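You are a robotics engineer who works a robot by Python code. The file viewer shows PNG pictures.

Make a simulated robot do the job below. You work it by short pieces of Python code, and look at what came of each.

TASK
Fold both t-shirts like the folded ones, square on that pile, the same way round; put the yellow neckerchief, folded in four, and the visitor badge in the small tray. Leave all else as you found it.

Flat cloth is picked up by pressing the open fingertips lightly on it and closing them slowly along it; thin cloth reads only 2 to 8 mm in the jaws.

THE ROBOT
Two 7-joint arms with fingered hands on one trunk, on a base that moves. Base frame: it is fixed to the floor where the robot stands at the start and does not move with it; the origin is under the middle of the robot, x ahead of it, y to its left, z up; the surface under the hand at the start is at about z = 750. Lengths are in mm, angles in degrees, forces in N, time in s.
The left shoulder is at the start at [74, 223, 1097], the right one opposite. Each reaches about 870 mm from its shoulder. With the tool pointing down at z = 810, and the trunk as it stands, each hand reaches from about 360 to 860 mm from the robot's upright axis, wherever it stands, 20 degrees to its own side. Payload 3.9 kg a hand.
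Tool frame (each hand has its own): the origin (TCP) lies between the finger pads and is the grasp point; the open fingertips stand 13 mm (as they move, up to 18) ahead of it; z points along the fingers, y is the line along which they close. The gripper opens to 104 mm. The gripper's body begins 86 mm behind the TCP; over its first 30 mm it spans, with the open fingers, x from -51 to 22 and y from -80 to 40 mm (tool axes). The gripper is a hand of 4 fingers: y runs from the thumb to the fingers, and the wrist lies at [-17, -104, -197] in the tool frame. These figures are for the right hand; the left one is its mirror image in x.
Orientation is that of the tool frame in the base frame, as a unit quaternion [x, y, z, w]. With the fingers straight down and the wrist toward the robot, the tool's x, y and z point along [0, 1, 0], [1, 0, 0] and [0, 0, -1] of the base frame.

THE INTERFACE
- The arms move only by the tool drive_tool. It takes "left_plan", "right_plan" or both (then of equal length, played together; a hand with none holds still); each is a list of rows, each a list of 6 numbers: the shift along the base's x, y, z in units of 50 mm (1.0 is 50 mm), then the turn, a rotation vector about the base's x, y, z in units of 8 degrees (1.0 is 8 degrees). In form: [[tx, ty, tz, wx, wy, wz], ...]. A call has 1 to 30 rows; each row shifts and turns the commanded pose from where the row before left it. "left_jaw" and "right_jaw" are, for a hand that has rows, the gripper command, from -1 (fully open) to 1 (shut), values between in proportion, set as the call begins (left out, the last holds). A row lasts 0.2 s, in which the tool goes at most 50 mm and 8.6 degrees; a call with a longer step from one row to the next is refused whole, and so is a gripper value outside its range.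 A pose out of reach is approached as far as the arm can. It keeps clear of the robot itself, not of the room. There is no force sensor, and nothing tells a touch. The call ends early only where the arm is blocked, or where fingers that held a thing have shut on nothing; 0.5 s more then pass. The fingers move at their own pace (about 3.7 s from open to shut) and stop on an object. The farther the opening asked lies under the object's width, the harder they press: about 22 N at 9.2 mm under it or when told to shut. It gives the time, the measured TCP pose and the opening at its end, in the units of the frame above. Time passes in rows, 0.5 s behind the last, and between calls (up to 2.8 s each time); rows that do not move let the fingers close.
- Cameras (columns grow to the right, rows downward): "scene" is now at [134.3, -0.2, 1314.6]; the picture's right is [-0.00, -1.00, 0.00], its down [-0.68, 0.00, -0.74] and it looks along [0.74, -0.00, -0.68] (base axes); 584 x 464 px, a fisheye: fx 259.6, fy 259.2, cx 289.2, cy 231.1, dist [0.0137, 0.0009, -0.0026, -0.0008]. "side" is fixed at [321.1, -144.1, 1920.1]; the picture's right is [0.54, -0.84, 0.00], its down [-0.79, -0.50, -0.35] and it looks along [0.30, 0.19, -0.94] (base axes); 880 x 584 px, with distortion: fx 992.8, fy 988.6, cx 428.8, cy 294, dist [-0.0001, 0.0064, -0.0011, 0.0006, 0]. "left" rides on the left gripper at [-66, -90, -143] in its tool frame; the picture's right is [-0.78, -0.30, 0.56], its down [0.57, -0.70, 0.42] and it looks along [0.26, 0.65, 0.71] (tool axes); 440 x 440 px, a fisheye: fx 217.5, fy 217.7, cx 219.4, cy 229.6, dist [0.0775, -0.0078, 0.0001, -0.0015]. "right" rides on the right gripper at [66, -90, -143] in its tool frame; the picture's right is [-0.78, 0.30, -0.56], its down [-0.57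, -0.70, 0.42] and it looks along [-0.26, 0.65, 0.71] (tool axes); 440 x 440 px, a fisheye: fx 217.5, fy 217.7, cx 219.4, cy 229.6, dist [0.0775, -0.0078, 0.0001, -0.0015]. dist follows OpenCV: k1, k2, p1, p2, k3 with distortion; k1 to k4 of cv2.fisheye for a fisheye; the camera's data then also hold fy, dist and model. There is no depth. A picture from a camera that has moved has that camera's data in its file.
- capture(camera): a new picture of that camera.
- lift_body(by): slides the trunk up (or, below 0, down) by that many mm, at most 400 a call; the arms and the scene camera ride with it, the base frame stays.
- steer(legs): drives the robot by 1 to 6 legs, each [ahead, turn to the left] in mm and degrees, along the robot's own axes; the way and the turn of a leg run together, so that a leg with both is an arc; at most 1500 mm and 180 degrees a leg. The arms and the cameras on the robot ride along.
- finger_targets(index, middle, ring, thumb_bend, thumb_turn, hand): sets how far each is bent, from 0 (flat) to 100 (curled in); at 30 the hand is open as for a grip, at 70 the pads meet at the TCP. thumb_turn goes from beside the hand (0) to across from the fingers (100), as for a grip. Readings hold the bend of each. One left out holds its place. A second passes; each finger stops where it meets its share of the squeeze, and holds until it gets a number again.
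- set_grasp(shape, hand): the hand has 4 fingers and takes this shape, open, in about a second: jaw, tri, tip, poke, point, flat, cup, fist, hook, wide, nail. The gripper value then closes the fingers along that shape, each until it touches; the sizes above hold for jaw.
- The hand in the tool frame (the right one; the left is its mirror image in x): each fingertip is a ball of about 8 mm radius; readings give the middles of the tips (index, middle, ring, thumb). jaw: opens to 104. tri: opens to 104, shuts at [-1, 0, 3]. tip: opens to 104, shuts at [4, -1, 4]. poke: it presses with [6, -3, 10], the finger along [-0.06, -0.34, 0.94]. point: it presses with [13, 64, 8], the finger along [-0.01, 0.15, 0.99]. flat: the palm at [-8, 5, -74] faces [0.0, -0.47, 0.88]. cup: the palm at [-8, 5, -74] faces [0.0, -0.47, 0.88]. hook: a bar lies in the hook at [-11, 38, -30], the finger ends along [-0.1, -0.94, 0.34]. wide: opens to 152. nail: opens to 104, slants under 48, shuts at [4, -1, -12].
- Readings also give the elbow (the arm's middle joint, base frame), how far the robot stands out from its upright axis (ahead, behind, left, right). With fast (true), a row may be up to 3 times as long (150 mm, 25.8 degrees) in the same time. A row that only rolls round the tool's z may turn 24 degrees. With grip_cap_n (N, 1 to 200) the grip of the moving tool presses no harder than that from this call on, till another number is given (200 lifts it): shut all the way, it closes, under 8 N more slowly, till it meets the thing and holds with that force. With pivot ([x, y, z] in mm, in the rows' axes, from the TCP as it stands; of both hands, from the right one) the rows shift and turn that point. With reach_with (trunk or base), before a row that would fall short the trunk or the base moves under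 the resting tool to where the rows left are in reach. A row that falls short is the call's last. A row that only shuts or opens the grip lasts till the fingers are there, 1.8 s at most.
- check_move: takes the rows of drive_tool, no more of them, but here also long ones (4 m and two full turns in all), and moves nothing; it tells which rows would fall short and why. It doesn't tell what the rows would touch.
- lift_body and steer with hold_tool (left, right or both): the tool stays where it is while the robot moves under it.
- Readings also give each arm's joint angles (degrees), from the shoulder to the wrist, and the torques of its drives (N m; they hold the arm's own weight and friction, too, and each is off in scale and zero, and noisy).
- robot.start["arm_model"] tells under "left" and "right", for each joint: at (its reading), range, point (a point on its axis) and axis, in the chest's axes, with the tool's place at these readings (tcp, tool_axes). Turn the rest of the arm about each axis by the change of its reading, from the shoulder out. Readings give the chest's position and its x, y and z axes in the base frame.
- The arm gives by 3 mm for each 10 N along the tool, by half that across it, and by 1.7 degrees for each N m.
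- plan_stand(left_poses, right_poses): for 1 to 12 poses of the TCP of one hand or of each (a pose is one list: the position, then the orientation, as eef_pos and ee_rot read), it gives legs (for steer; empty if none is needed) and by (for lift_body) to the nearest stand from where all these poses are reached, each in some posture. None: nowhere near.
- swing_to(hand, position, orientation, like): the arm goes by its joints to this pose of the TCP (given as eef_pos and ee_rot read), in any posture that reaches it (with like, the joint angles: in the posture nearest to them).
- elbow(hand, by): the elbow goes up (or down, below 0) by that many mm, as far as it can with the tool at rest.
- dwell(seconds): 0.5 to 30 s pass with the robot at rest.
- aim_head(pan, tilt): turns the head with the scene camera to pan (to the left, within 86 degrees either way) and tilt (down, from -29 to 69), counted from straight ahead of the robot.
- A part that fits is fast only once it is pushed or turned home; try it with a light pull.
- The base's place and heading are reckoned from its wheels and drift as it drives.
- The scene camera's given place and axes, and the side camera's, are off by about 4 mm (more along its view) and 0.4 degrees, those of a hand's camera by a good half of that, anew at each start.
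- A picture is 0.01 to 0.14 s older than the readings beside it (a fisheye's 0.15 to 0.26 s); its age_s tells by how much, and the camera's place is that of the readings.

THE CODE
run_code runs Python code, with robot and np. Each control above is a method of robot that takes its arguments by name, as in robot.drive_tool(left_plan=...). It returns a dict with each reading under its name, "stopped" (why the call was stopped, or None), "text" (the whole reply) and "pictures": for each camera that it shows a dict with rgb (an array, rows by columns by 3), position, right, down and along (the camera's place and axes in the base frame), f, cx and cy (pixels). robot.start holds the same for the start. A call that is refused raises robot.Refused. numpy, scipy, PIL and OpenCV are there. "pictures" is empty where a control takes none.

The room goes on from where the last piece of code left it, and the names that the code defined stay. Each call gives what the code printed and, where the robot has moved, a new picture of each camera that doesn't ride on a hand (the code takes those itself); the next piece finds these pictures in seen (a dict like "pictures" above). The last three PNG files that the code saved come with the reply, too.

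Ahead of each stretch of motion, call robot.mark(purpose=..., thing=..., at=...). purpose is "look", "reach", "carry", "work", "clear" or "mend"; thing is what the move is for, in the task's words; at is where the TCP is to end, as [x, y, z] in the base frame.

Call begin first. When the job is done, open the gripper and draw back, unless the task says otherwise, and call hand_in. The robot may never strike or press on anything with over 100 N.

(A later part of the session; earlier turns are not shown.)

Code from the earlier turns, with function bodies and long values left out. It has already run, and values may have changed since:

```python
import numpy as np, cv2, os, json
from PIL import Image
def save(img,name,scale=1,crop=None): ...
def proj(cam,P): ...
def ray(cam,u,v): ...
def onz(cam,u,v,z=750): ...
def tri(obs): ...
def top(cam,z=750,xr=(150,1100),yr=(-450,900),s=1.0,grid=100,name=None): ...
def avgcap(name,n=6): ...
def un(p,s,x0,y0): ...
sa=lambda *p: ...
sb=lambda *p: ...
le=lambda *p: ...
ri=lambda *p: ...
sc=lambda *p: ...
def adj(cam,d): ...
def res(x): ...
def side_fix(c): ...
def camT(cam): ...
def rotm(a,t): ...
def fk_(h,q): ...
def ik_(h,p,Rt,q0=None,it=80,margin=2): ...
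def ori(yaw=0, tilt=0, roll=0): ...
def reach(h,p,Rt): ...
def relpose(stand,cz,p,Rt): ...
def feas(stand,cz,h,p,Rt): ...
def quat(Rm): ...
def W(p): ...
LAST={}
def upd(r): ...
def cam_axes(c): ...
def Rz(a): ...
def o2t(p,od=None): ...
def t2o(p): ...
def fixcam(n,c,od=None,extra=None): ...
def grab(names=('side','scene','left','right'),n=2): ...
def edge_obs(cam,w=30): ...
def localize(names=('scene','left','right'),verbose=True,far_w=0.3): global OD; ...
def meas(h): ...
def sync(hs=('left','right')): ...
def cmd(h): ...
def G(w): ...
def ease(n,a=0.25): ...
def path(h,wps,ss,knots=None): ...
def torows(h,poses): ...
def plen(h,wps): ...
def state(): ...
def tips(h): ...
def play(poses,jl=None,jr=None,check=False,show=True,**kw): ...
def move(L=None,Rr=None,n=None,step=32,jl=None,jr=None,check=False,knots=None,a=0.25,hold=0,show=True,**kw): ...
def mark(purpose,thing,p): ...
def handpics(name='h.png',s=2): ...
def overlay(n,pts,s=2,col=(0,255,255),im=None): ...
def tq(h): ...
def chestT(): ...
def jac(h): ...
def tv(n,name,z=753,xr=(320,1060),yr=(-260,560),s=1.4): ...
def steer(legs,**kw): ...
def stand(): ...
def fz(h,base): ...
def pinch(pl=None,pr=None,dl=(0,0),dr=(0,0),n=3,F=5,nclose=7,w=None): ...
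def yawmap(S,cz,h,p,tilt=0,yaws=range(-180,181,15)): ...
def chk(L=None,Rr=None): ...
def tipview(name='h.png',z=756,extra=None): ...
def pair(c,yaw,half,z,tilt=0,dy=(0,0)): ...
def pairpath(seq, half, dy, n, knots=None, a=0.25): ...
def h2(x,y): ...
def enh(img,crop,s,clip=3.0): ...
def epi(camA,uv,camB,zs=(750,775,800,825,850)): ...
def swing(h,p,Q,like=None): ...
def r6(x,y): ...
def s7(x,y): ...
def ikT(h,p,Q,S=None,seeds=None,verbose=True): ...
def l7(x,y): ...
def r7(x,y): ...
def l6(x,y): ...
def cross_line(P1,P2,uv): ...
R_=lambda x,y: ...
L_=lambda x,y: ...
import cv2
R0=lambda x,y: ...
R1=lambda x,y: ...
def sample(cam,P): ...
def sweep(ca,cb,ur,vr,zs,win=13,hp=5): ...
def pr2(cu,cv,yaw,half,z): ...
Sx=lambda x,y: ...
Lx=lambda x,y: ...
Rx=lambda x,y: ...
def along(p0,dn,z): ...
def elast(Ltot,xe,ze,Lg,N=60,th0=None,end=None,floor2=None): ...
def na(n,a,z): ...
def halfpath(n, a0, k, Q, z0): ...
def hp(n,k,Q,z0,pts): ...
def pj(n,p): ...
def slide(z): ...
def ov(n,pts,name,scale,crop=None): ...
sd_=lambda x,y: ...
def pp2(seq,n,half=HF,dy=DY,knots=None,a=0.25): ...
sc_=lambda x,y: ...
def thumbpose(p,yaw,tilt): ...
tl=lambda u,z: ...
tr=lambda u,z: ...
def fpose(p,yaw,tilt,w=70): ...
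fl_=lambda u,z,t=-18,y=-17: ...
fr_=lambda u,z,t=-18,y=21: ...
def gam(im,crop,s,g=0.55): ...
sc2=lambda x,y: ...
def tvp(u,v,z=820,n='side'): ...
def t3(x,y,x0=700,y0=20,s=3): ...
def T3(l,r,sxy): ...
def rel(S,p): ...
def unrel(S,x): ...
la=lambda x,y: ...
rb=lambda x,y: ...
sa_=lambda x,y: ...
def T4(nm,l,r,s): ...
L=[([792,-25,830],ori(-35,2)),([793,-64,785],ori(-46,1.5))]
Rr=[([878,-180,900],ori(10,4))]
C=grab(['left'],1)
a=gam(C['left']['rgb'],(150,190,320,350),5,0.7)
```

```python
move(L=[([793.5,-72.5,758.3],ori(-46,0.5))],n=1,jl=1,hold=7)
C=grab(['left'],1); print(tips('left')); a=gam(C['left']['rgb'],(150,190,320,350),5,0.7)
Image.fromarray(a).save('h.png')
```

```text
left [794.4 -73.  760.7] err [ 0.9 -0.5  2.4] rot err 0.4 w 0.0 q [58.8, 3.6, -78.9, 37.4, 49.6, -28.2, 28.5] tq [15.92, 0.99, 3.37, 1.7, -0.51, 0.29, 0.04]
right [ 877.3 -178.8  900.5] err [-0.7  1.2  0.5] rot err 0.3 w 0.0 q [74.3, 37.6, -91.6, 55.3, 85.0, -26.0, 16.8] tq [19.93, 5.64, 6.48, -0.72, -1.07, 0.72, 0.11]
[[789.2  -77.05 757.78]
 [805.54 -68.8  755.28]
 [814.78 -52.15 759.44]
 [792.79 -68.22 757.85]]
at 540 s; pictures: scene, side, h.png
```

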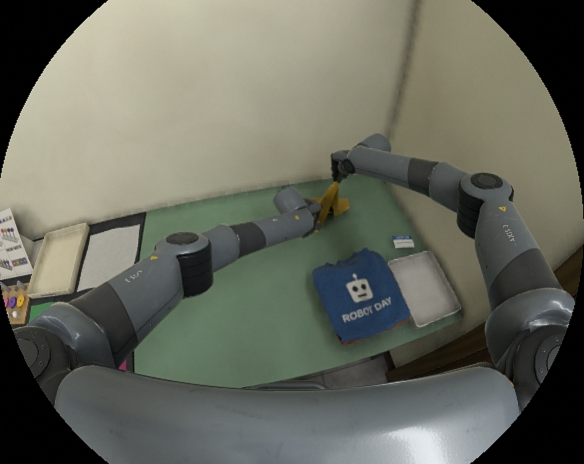

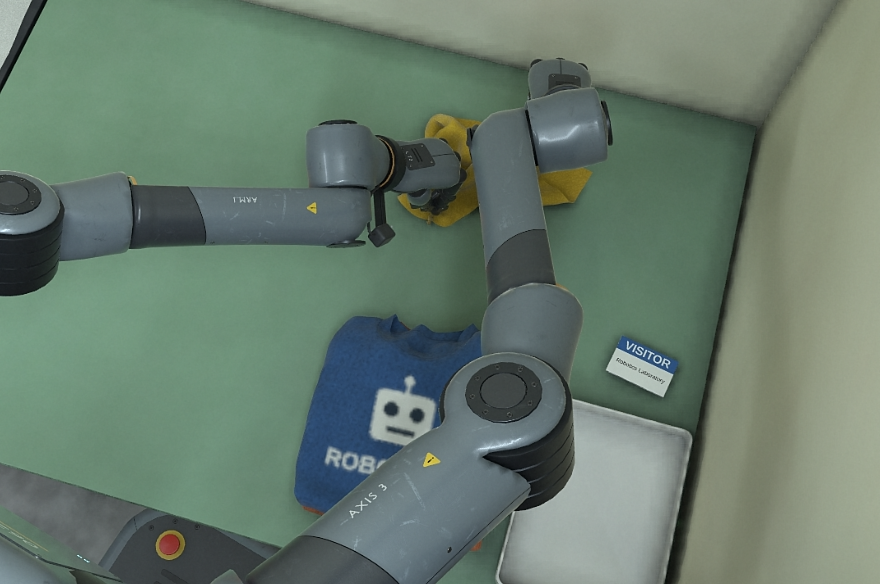

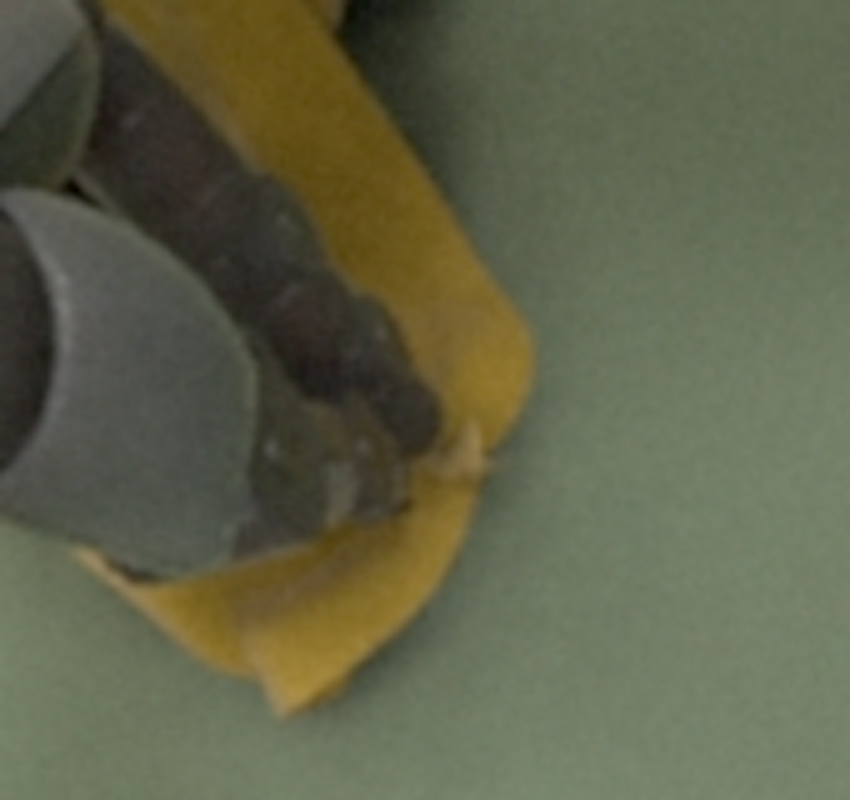

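```python
mark('carry','yellow neckerchief',[800,-10,860])
move(L=[([794,-66,785],ori(-46,1)),([800,-10,860],ori(-46,2))],n=7)
C=grab(['left','right'],1); handpics('h.png')
```

```text
left [800.3  -9.9 859.8] err [ 0.3  0.1 -0.2] rot err 0.2 w 0.0 q [57.7, 30.1, -73.7, 76.4, 43.2, -41.1, 37.6] tq [18.77, 3.03, 7.96, 2.57, -0.9, 0.63, 0.0]
right [ 877.9 -178.8  900.1] err [-0.1  1.2  0.1] rot err 0.3 w 0.0 q [75.3, 37.6, -93.6, 55.4, 86.5, -25.1, 17.0] tq [20.17, 5.65, 6.04, -0.77, -1.13, 0.81, 0.12]
at 542 s; pictures: scene, side, h.png
```

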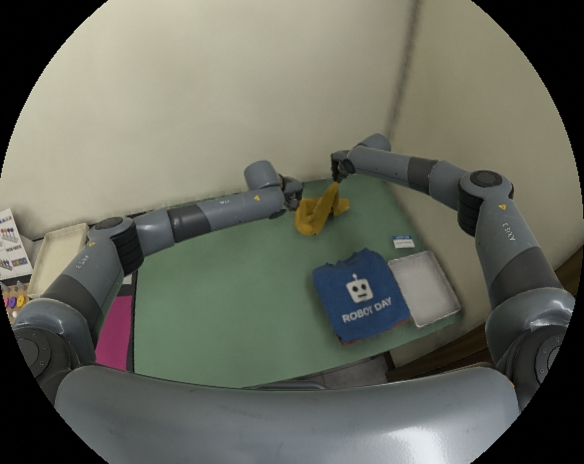

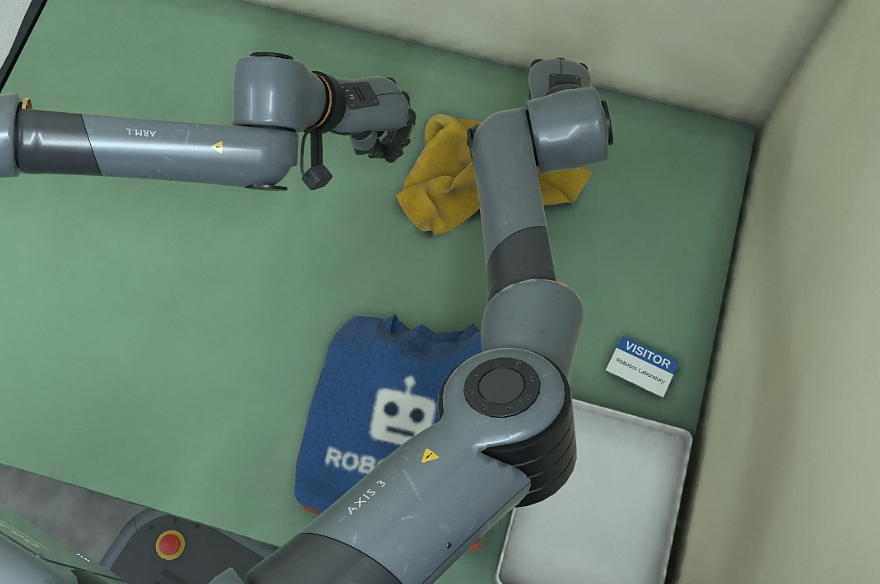

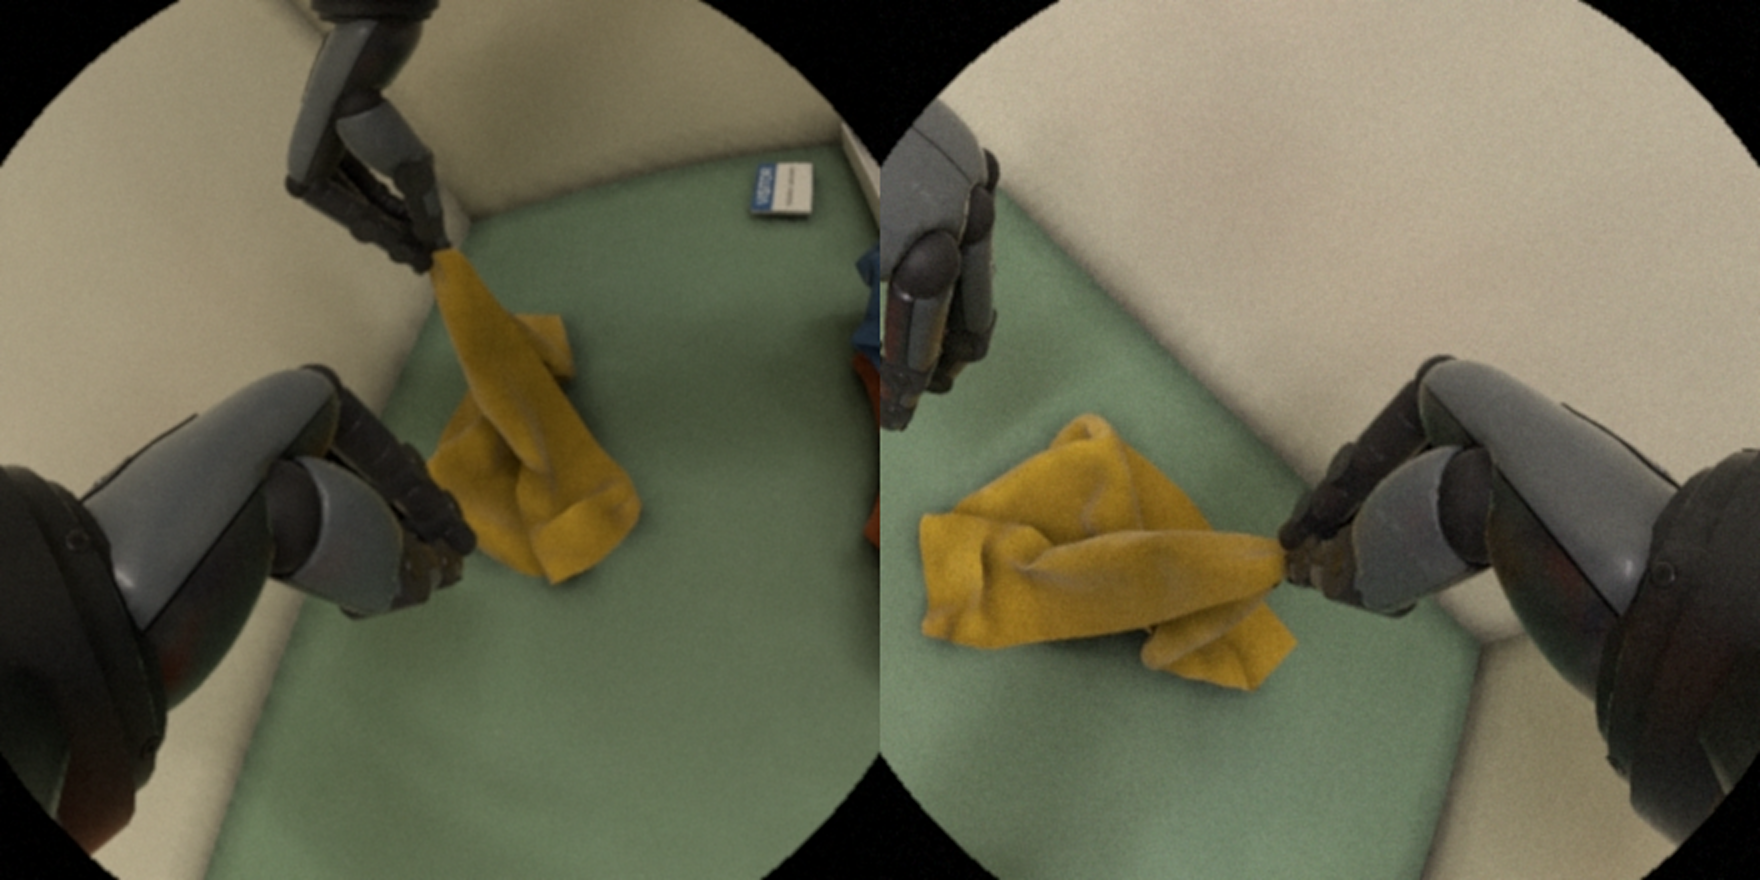

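```python
C=grab(['side','left','right'],4)
Image.fromarray(np.hstack([gam(C['left']['rgb'],(205,190,335,305),7,0.7),gam(C['right']['rgb'],(10,205,140,320+0),7,0.8)])).save('h.png')
tv('side','t2.png',z=753,xr=(730,970),yr=(-200,30),s=4)
tv('right','t3.png',z=753,xr=(730,970),yr=(-200,30),s=4)
```

```text
at 542 s; pictures: h.png, t2.png, t3.png
```

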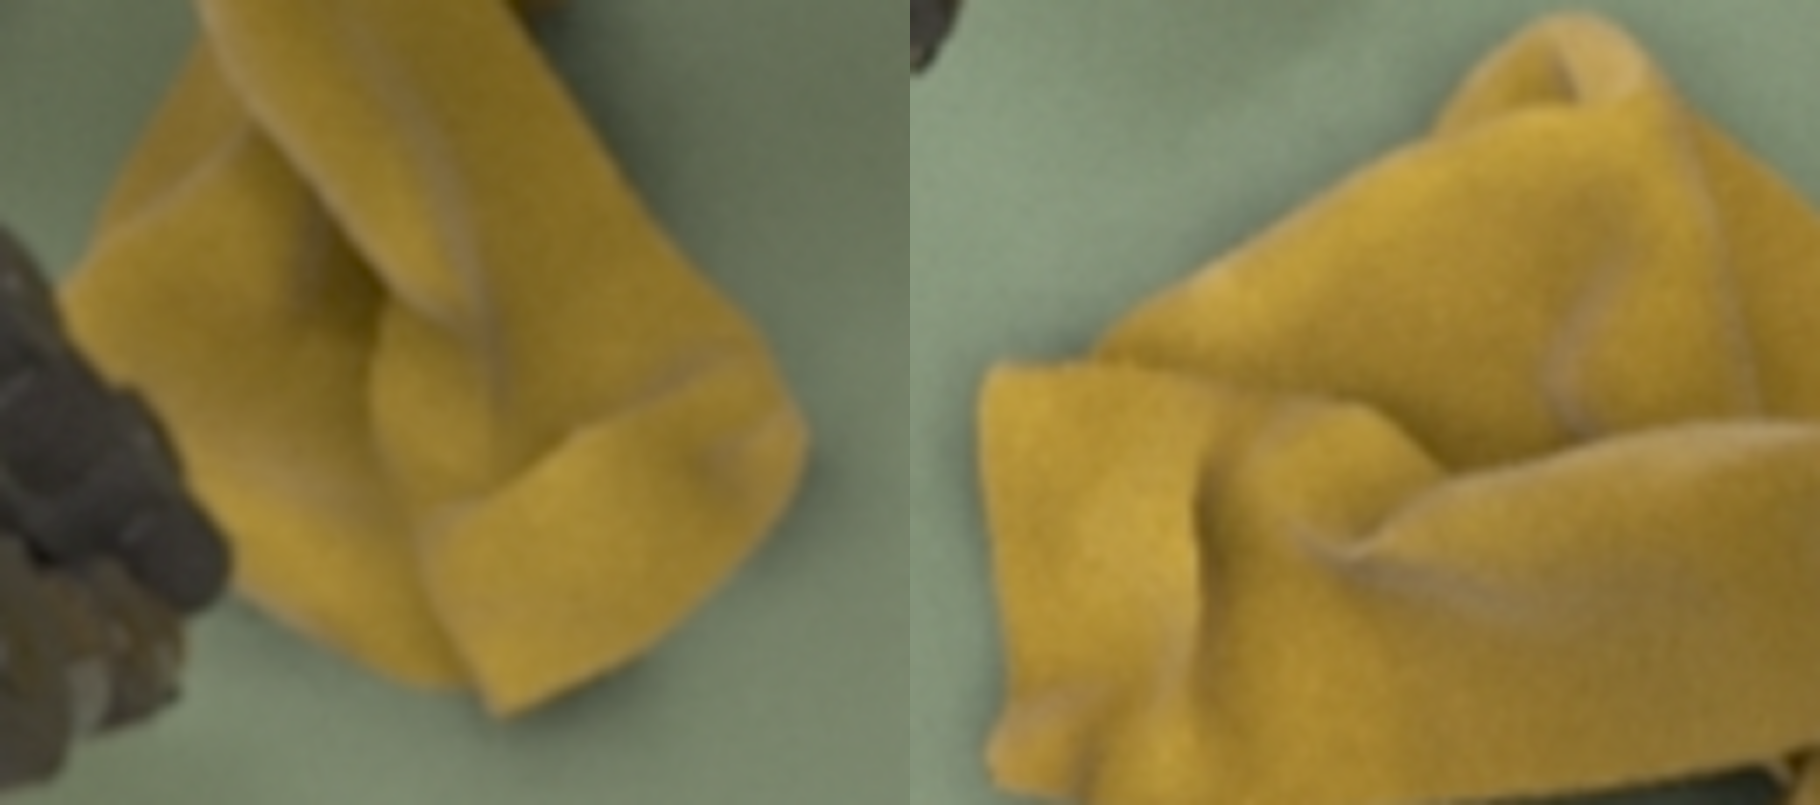

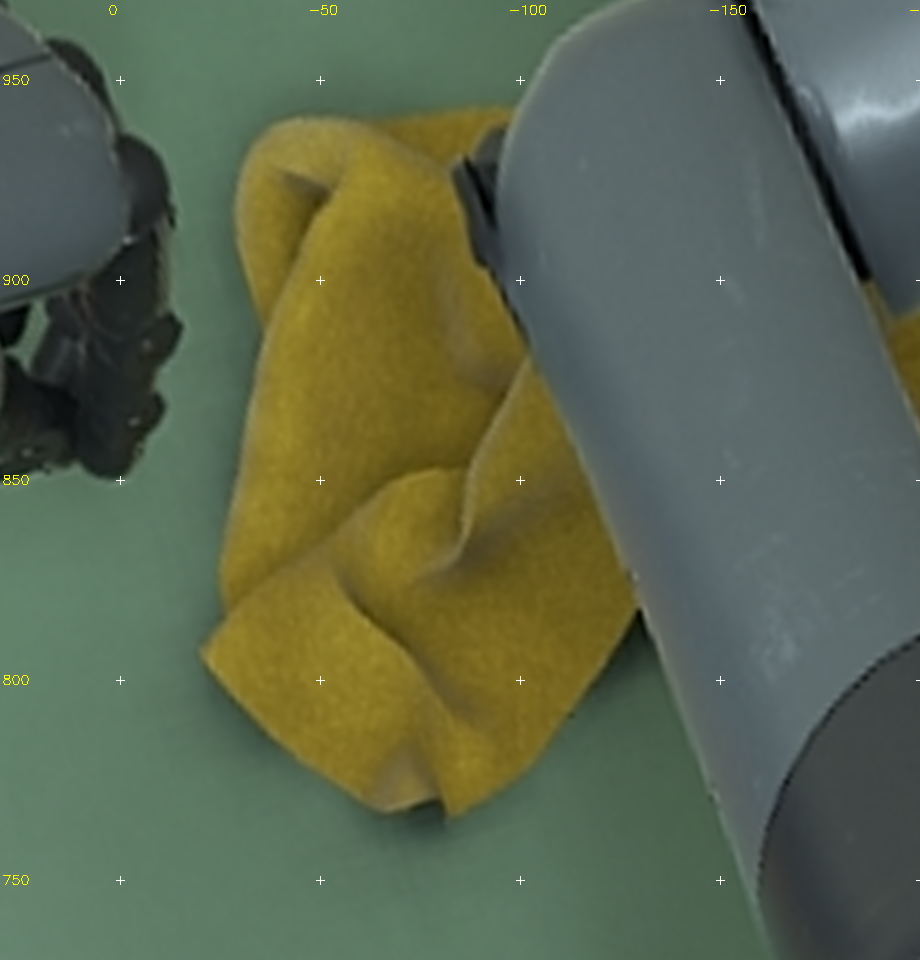

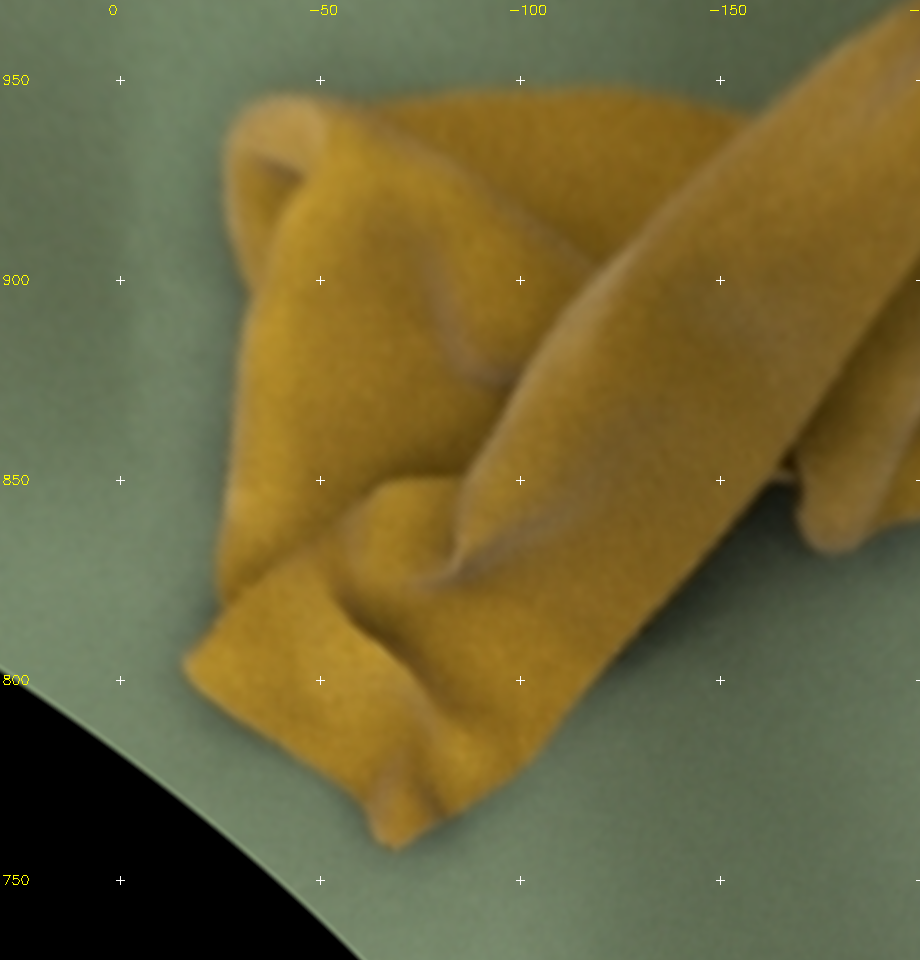

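```python
tv('left','t1.png',z=753,xr=(730,970),yr=(-200,30),s=4)
def LL(x,y): return ('left',205+x/7,190+y/7)
def RR(x,y): return ('right',10+(x-910)/7,205+y/7)
for nm,a,b in [('P2',(505,715),(985,372)),('P1?',(808,432),(992,765)),('ridge',(575,432),(1198,560))]:
    l=LL(*a); r=RR(*b)
    print(nm,tri([(C['left'],l[1],l[2]),(C['right'],r[1],r[2])]))
```

```text
P2 (array([799.79, -20.66, 760.16]), array([2.2, 2.2]))
P1? (array([757.42, -72.97, 772.42]), array([3.1, 3.1]))
ridge (array([802.86, -71.15, 762.84]), array([4.4, 4.4]))
at 542 s; pictures: t1.png
```

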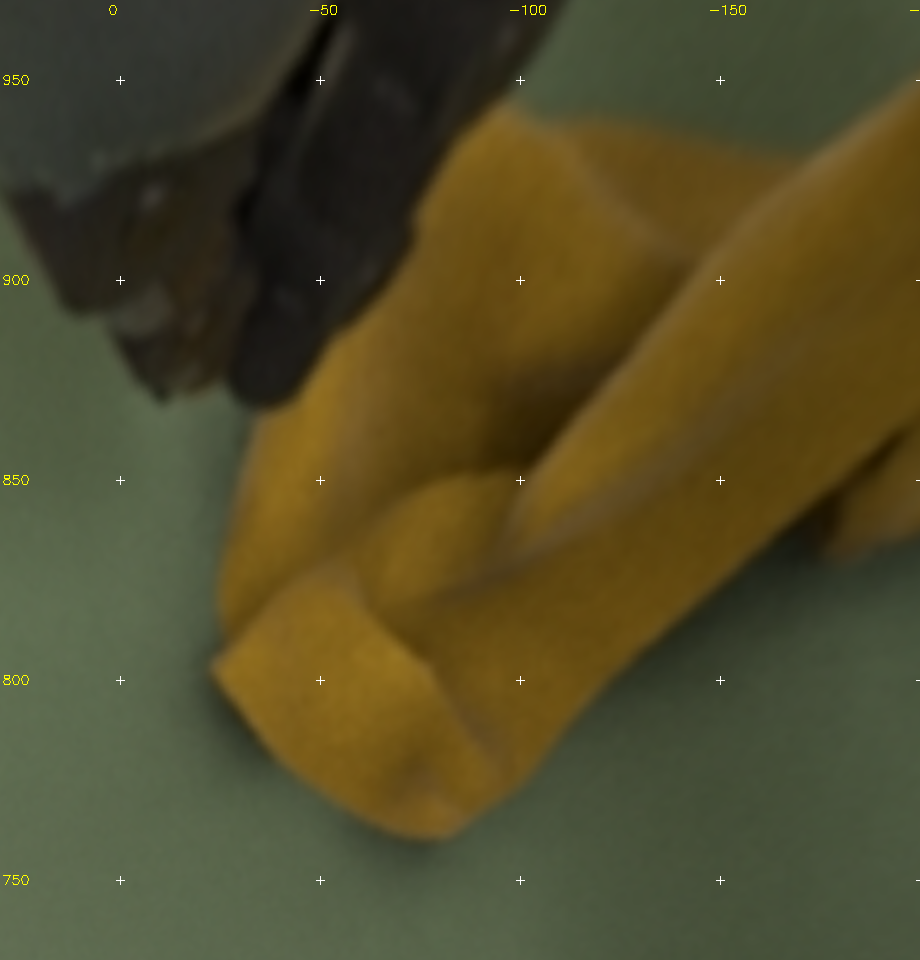

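```python
for h in('left','right'):
    t=np.array(LAST[h+'_fingertips']); print(h,t.round(1).tolist(),np.linalg.norm(t[:3]-t[3],axis=1).round(1))
print([k for k in LAST.keys()])
for k in LAST:
    if 'bend' in k or 'finger' in k: print(k,LAST[k])
for yaw in (-90,-70,-46,-10):
    print(yaw,chk(L=[([790,-30,830],ori((yaw-46)/2,1)),([772,-70,790],ori(yaw,1)),([770,-74,759],ori(yaw,1))]))
```

```text
left [[-6.9, 2.7, 4.3], [11.0, 5.2, 4.8], [30.1, 3.5, 1.7], [3.1, -3.6, 2.2]] [12.  12.1 27.9]
right [[7.3, 1.4, 4.2], [-11.1, -2.3, 3.0], [-28.7, 0.3, 0.7], [-2.4, -8.2, 3.6]] [13.7 10.5 27.8]
['stopped', 'time_s', 'left_eef_pos', 'left_ee_rot', 'left_grip_width', 'left_shape', 'left_bend', 'left_fingertips', 'left_joint angles', 'left_joint torques', 'left_elbow', 'right_eef_pos', 'right_ee_rot', 'right_grip_width', 'right_shape', 'right_bend', 'right_fingertips', 'right_joint angles', 'right_joint torques', 'right_elbow', 'trunk travel left (down, up)', 'robot x, y, heading', 'stands out', 'chest position', 'chest axes', 'head pan, tilt', "left joints allow a turn about the tool's z of", "right joints allow a turn about the tool's z of", 'txt', 'left hand out of reach, approached as far as the arm can', 'stopped in row 9 (left hand)', 'cut short']
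left_bend [71.0, 70.0, 71.0, 70.0, 100.0]
left_fingertips [[-6.9, 2.7, 4.3], [11.0, 5.2, 4.8], [30.1, 3.5, 1.7], [3.1, -3.6, 2.2]]
right_bend [70.0, 72.0, 72.0, 70.0, 100.0]
right_fingertips [[7.3, 1.4, 4.2], [-11.1, -2.3, 3.0], [-28.7, 0.3, 0.7], [-2.4, -8.2, 3.6]]
left hand would fall short: row 2, 3 (row 2: the arm is stretched; short by 6.0 mm and 2.0 degrees; the last pose is in reach with the trunk moved by -50.0 mm; with reach_with the robot looks for a place from which the rows are in reach)
-90 False
every row is in reach
-70 True
every row is in reach
-46 True
every row is in reach
-10 True
at 542 s; pictures: scene, side
```

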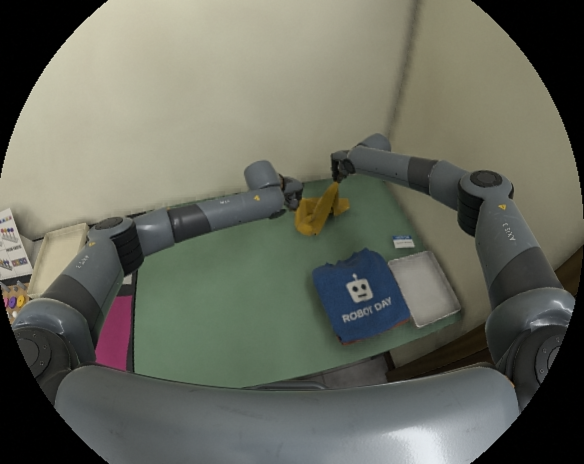

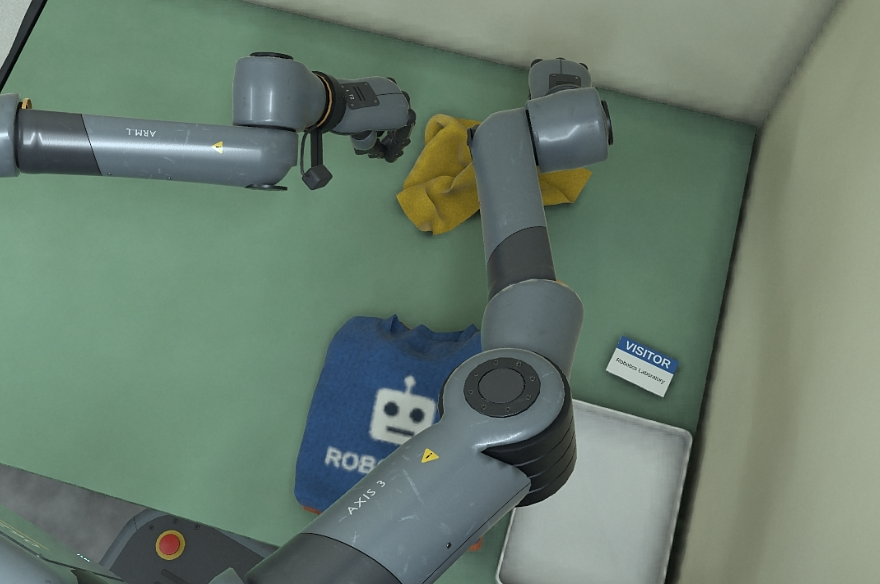

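```python
C=grab(['side','left','right','scene'],8)
p=np.array([770,-70,760.])
ims=[];CR={}
for n,hw in(('side',30),('left',30),('right',30)):
    uv=np.array(proj(C[n],p)).ravel().astype(int); cr=(max(uv[0]-hw,0),uv[1]-hw,max(uv[0]-hw,0)+2*hw,uv[1]+hw); CR[n]=cr
    x=C[n]['rgb'][cr[1]:cr[3],cr[0]:cr[2]].astype(np.float32)
    x=cv2.resize(x,None,fx=10,fy=10,interpolation=cv2.INTER_LANCZOS4)
    x=x+1.0*(x-cv2.GaussianBlur(x,(0,0),14))
    x=(x-np.percentile(x,0.5))/(np.percentile(x,99.8)-np.percentile(x,0.5))
    ims.append((np.clip(x,0,1)*255).astype(np.uint8))
Image.fromarray(np.hstack(ims)).save('h.png'); print(CR)
for n in C: print(n,C[n]['position'])
```

```text
{'side': (np.int64(394), np.int64(196), np.int64(454), np.int64(256)), 'left': (np.int64(279), np.int64(227), np.int64(339), np.int64(287)), 'right': (0, np.int64(278), 60, np.int64(338))}
side [ 267.06 -228.99 1919.08]
left [ 689.55   11.69 1002.33]
right [ 767.1  -134.41 1036.75]
scene [ 272.28  124.39 1450.96]
at 542 s; pictures: h.png
```

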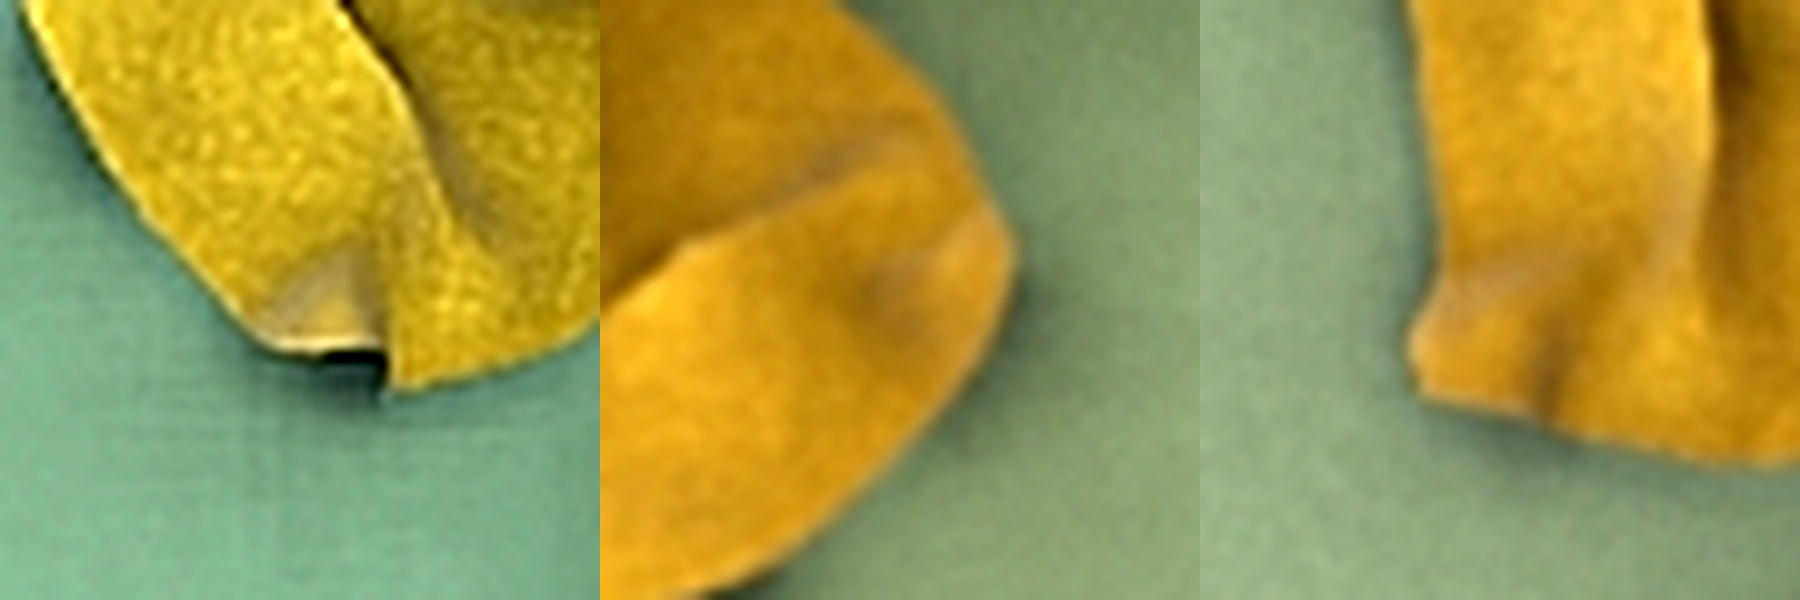

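```python
def PX(n,x,y): return (C[n],CR[n][0]+x/10-.5,CR[n][1]+y/10-.5)
for nm,s,l,r in [('apex',(383,345),(390,210),(345,415)),('kink',(262,345),(400,300),(215,380)),('base',(392,388),(385,200),(380,435)),('dimple',(355,240),(275,275),(350,275))]:
    print(nm,'side+right',tri([PX('side',*s),PX('right',*r)]),'side+left',tri([PX('side',*s),PX('left',*l)]),'all',tri([PX('side',*s),PX('left',*l),PX('right',*r)]))
    for n,q in(('side',s),('left',l),('right',r)): print('   ',n,onz(*PX(n,*q),753).round(1),onz(*PX(n,*q),770).round(1))
```

```text
apex side+right (array([766.21, -81.76, 764.38]), array([0.9, 0.9])) side+left (array([762.2 , -81.05, 768.9 ]), array([2.1, 2.1])) all (array([764.69, -81.98, 763.96]), array([2.1, 3.1, 1.5]))
    side [771.3 -79.4 753. ] [764.  -81.6 770. ]
    left [764.8 -86.5 753. ] [759.7 -79.8 770. ]
    right [766.  -80.5 753. ] [766.1 -83.7 770. ]
kink side+right (array([759.07, -69.05, 770.01]), array([2.2, 2.2])) side+left (array([755.69, -67.49, 776.43]), array([1.2, 1.2])) all (array([758.19, -69.18, 769.77]), array([2.7, 1.8, 2.1]))
    side [767.  -64.4 753. ] [759.7 -66.8 770. ]
    left [761.2 -75.2 753. ] [756.3 -69.3 770. ]
    right [758.1 -67.3 753. ] [758.6 -71.3 770. ]
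base side+right (array([767.42, -82.9 , 748.74]), array([1.2, 1.2])) side+left (array([762.1 , -83.55, 763.07]), array([0.5, 0.5])) all (array([765.38, -84.77, 756.65]), array([2.4, 1.7, 2. ]))
    side [765.8 -82.2 753. ] [758.6 -84.3 770. ]
    left [765.7 -87.8 753. ] [760.5 -81.  770. ]
    right [767.3 -84.9 753. ] [767.3 -87.9 770. ]
dimple side+right (array([776.97, -73.94, 770.39]), array([0.2, 0.2])) side+left (array([776.25, -73.03, 764.93]), array([2.9, 2.9])) all (array([776.7 , -72.86, 764.54]), array([2.6, 3.1, 0.7]))
    side [784.6 -71.8 753. ] [777.1 -74.1 770. ]
    left [777.5 -76.4 753. ] [771.5 -70.4 770. ]
    right [777.7 -69.8 753. ] [777.  -73.7 770. ]
at 542 s; pictures: none, as the robot has not moved
```

```python
yw=-54; h_=np.array([np.cos(np.radians(yw)),np.sin(np.radians(yw))])
c=np.array([760,-46])+29*h_; print(c)
L=[([780,-50,815],ori(yw,1)),([c[0]-1,c[1]+1,785],ori(yw,0.7)),([c[0],c[1],765],ori(yw,0.5))]
print(chk(L=L))
mark('mend','yellow neckerchief',[c[0],c[1],759])
move(L=L,n=10,jl=G(43))
C=grab(['left','side'],2); print(tips('left'))
a=gam(C['left']['rgb'],(150,190,320,350),5,0.7); Image.fromarray(a).save('h.png')
tv('left','t1.png',z=758,xr=(720,880),yr=(-160,10),s=5)
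```

```text
[777.05 -69.46]
every row is in reach
True
left [777.2 -69.5 765.1] err [ 0.1 -0.   0.1] rot err 0.3 w 42.8 q [58.6, 10.1, -80.8, 48.2, 54.0, -28.3, 21.9] tq [18.09, 2.2, 5.41, 2.28, -0.86, 0.7, 0.07]
right [ 878. -179.  900.] err [-0.  1.  0.] rot err 0.3 w 0.0 q [75.3, 37.6, -93.6, 55.3, 86.5, -25.1, 17.0] tq [19.75, 5.29, 6.38, -1.27, -0.99, 0.74, 0.01]
[[787.   -98.69 760.73]
 [803.36 -87.02 760.95]
 [820.55 -75.81 765.39]
 [759.19 -45.73 762.25]]
at 545 s; pictures: scene, side, h.png, t1.png
```

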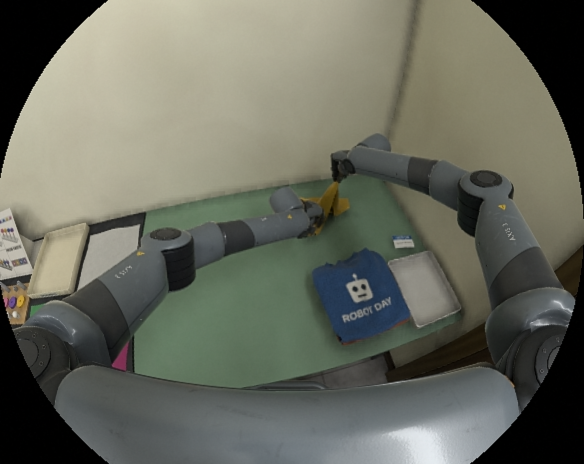

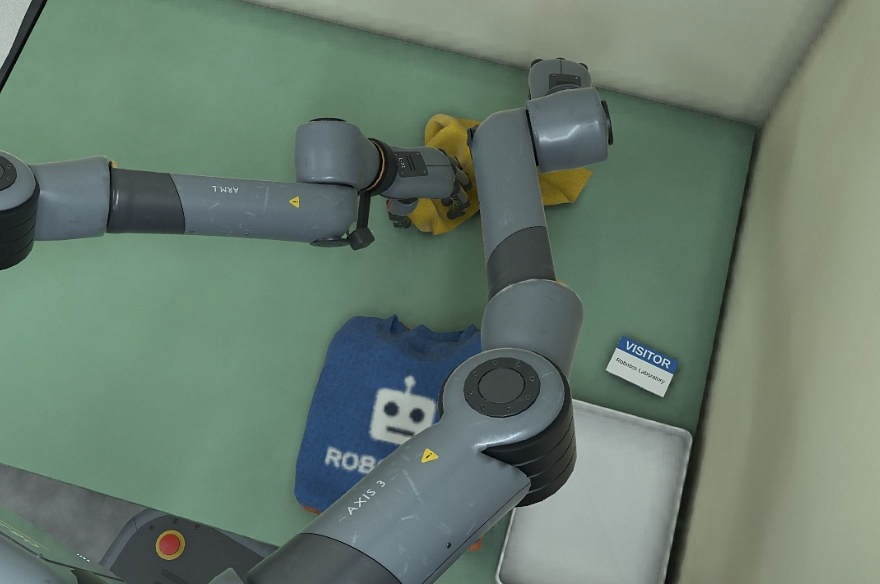

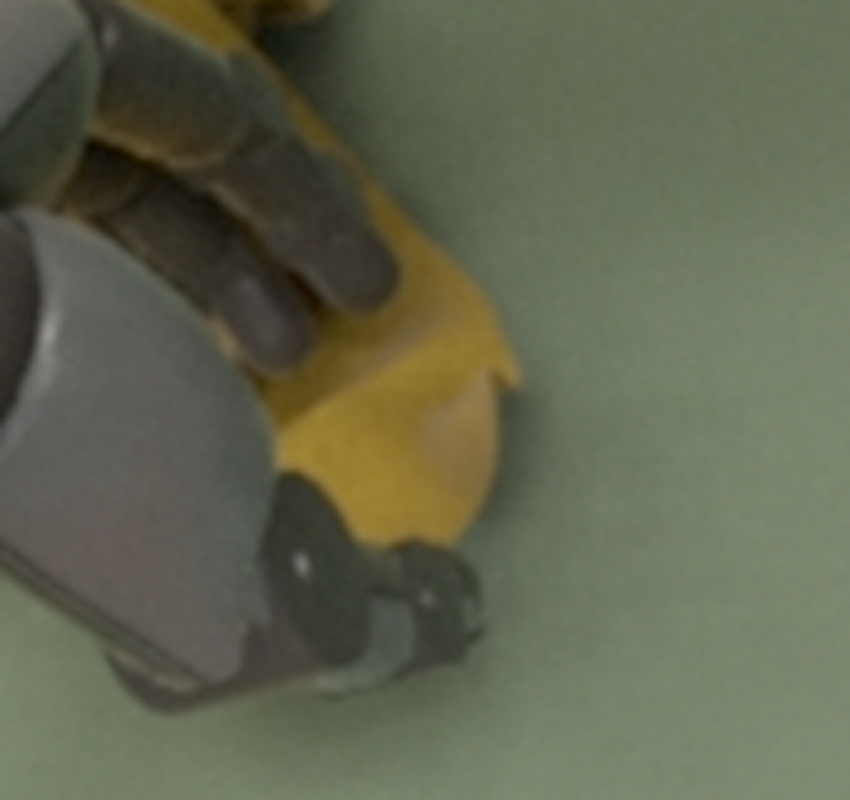

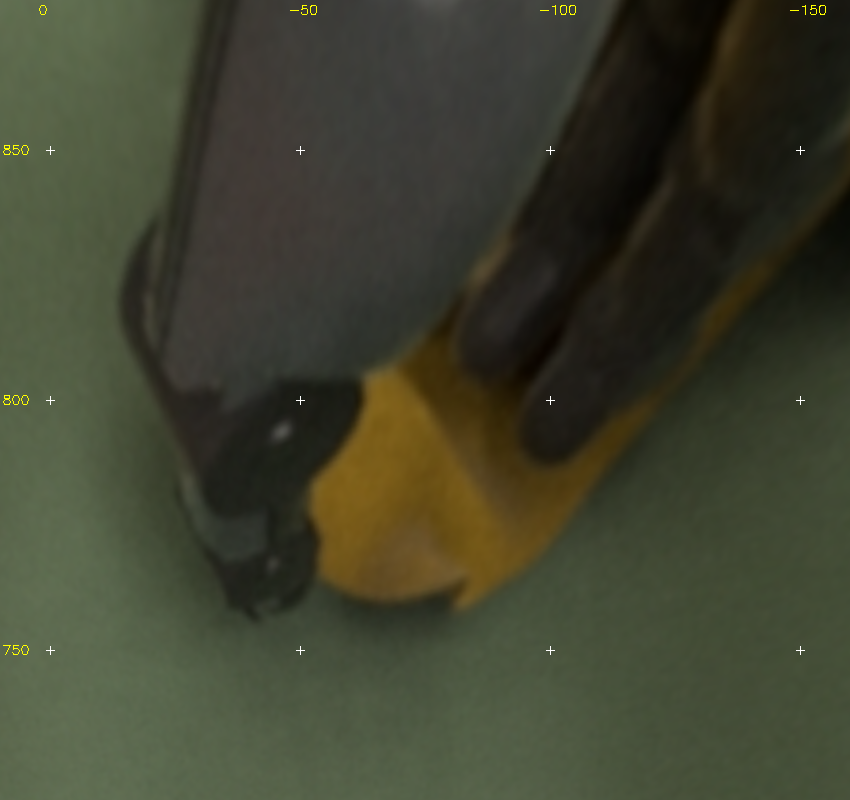

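```python
move(L=[([775,-71,759],ori(yw,0.5))],n=2,show=False)
move(L=[([775,-71,758.5],ori(yw,0.5))],n=1,jl=G(14),hold=4)
C=grab(['left','side'],2); print(tips('left'))
a=gam(C['left']['rgb'],(150,190,320,350),5,0.7); b=gam(C['side']['rgb'],(370,160,476,260),8,0.7); Image.fromarray(np.hstack([a,b])).save('h.png')
```

```text
left [775.7 -70.6 759.6] err [0.7 0.4 1.1] rot err 0.5 w 10.1 q [58.3, 9.0, -81.0, 46.6, 54.0, -27.6, 21.5] tq [17.23, 1.53, 4.58, 2.0, -0.6, 0.28, 0.0]
right [ 877.7 -179.   900.3] err [-0.3  1.   0.3] rot err 0.3 w 0.0 q [75.3, 37.6, -93.6, 55.3, 86.5, -25.1, 17.0] tq [19.99, 5.19, 6.64, -0.7, -1.0, 0.75, 0.06]
[[775.28 -84.61 756.44]
 [791.29 -73.48 757.08]
 [804.07 -58.87 758.36]
 [770.61 -62.84 756.97]]
at 548 s; pictures: scene, side, h.png
```

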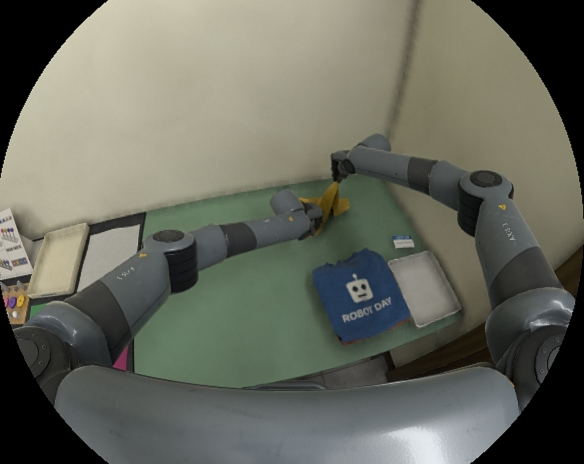

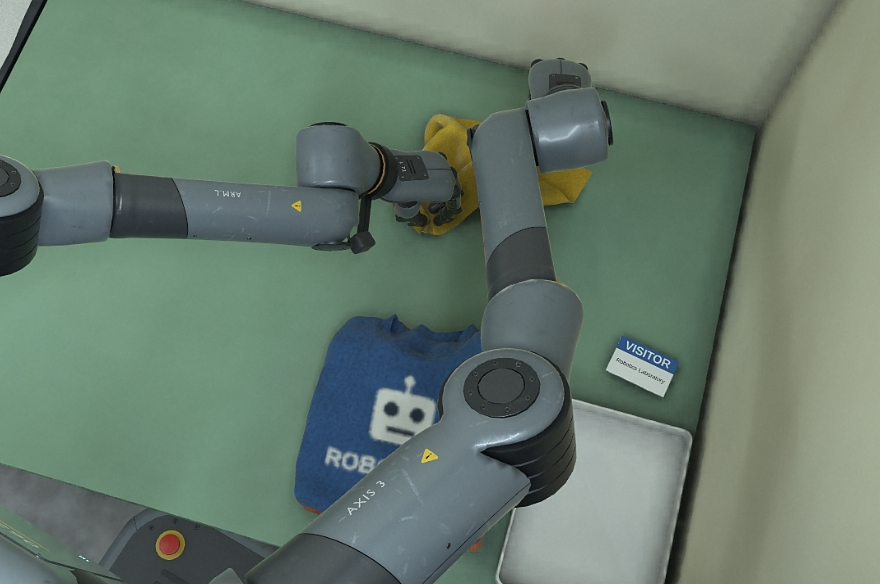

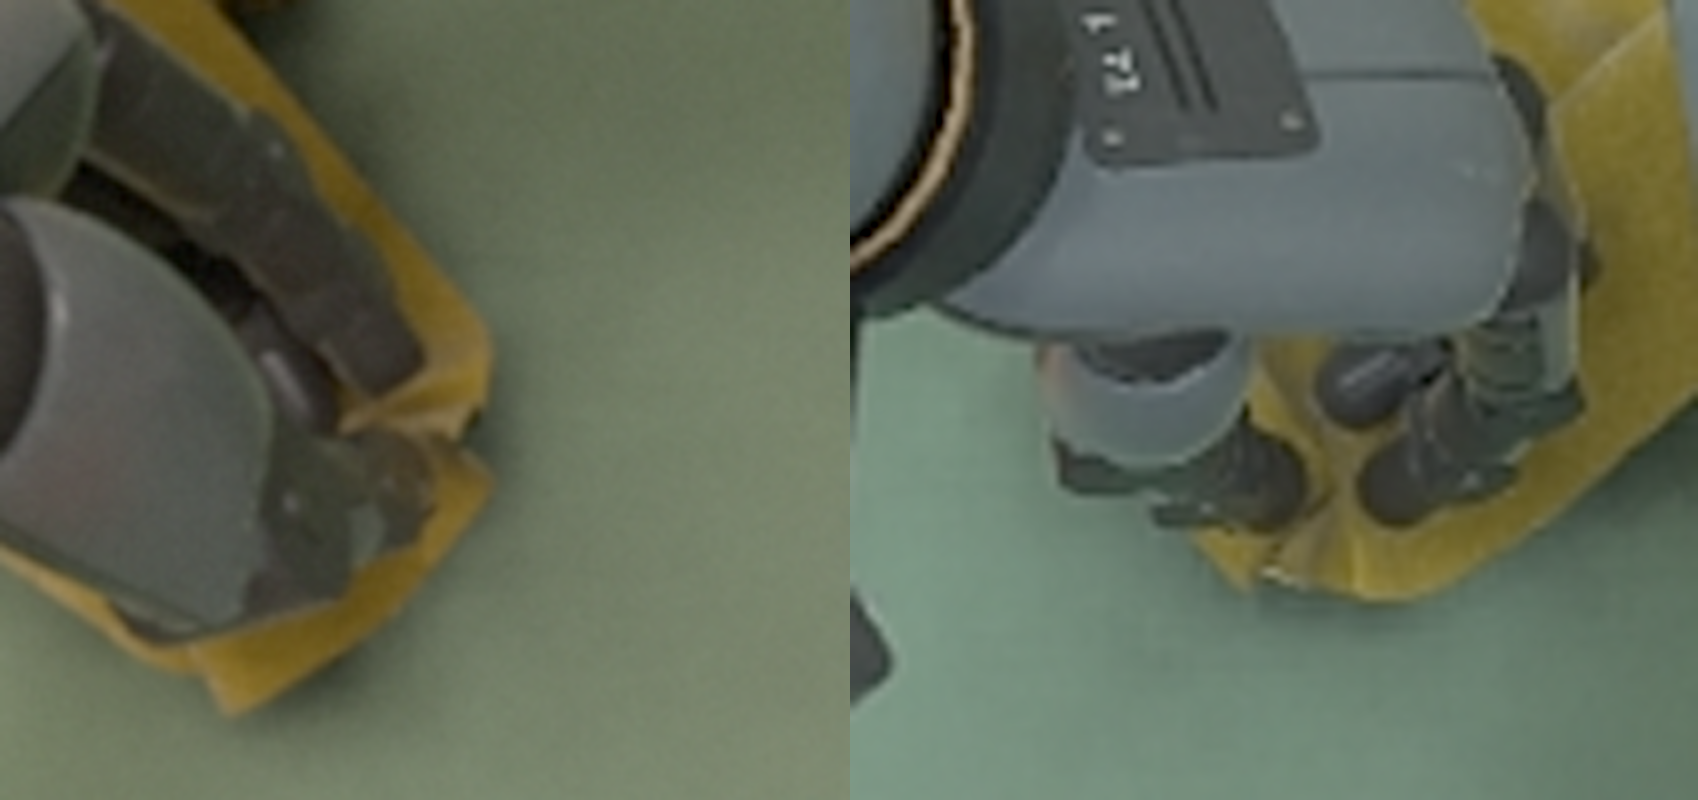

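```python
pT,Q=meas('left'); l_=np.array([-h_[1],h_[0]])
for nm,(x,y) in dict(edge1=(400,605),edge2=(320,665),P2=(235,715),tip=(495,485),near=(490,345),near2=(400,240)).items():
    p=onz(C['left'],150+x/5-.5,190+y/5-.5,751); d=p[:2]-pT[:2]; print(nm,p.round(1),'along',round(d@h_,1),'left',round(d@l_,1))
print(np.array(LAST['left_fingertips']))
```

```text
edge1 [771.3 -44.2 751. ] along -24.0 left 12.0
edge2 [784.3 -31.6 751. ] along -26.5 left 29.9
P2 [799.8 -19.2 751. ] along -27.4 left 49.7
tip [758.3 -65.8 751. ] along -14.1 left -11.2
near [764.5 -89.8 751. ] along 8.9 left -20.3
near2 [ 788.5 -110.4  751. ] along 39.8 left -13.0
[[-8.5 11.1  3.3]
 [11.  11.4  2.7]
 [29.9  7.   1.4]
 [ 0.4 -9.3  2.5]]
at 548 s; pictures: none, as the robot has not moved
```

```python
c2=np.array([775,-71])-1.5*h_-2*l_
move(L=[([775,-71,766],ori(yw,1))],n=1,show=False)
move(L=[([c2[0],c2[1],766],ori(yw,2))],n=1,jl=G(25),hold=1,show=False)
move(L=[([c2[0],c2[1],756],ori(yw,2))],n=2,hold=0)
C=grab(['left','side'],2); print(tips('left'))
a=gam(C['left']['rgb'],(150,190,320,350),5,0.7); b=gam(C['side']['rgb'],(370,160,476,260),8,0.7); Image.fromarray(np.hstack([a,b])).save('h.png')
```

```text
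left [772.6 -71.3 761.1] err [ 0.1 -0.3  5.1] rot err 0.4 w 23.4 q [57.2, 10.0, -80.4, 48.6, 50.4, -26.9, 23.9] tq [13.68, 1.48, 3.41, 1.64, -0.38, 0.0, -0.01]
right [ 877.  -178.4  901. ] err [-1.   1.6  1. ] rot err 0.3 w 0.0 q [75.3, 37.5, -93.6, 55.3, 86.5, -25.1, 17.0] tq [19.8, 5.19, 6.36, -0.7, -0.99, 0.78, 0.11]
[[777.85 -93.35 758.05]
 [793.58 -80.8  758.86]
 [809.1  -69.33 760.79]
 [760.13 -53.39 757.4 ]]
at 550 s; pictures: scene, side, h.png
```

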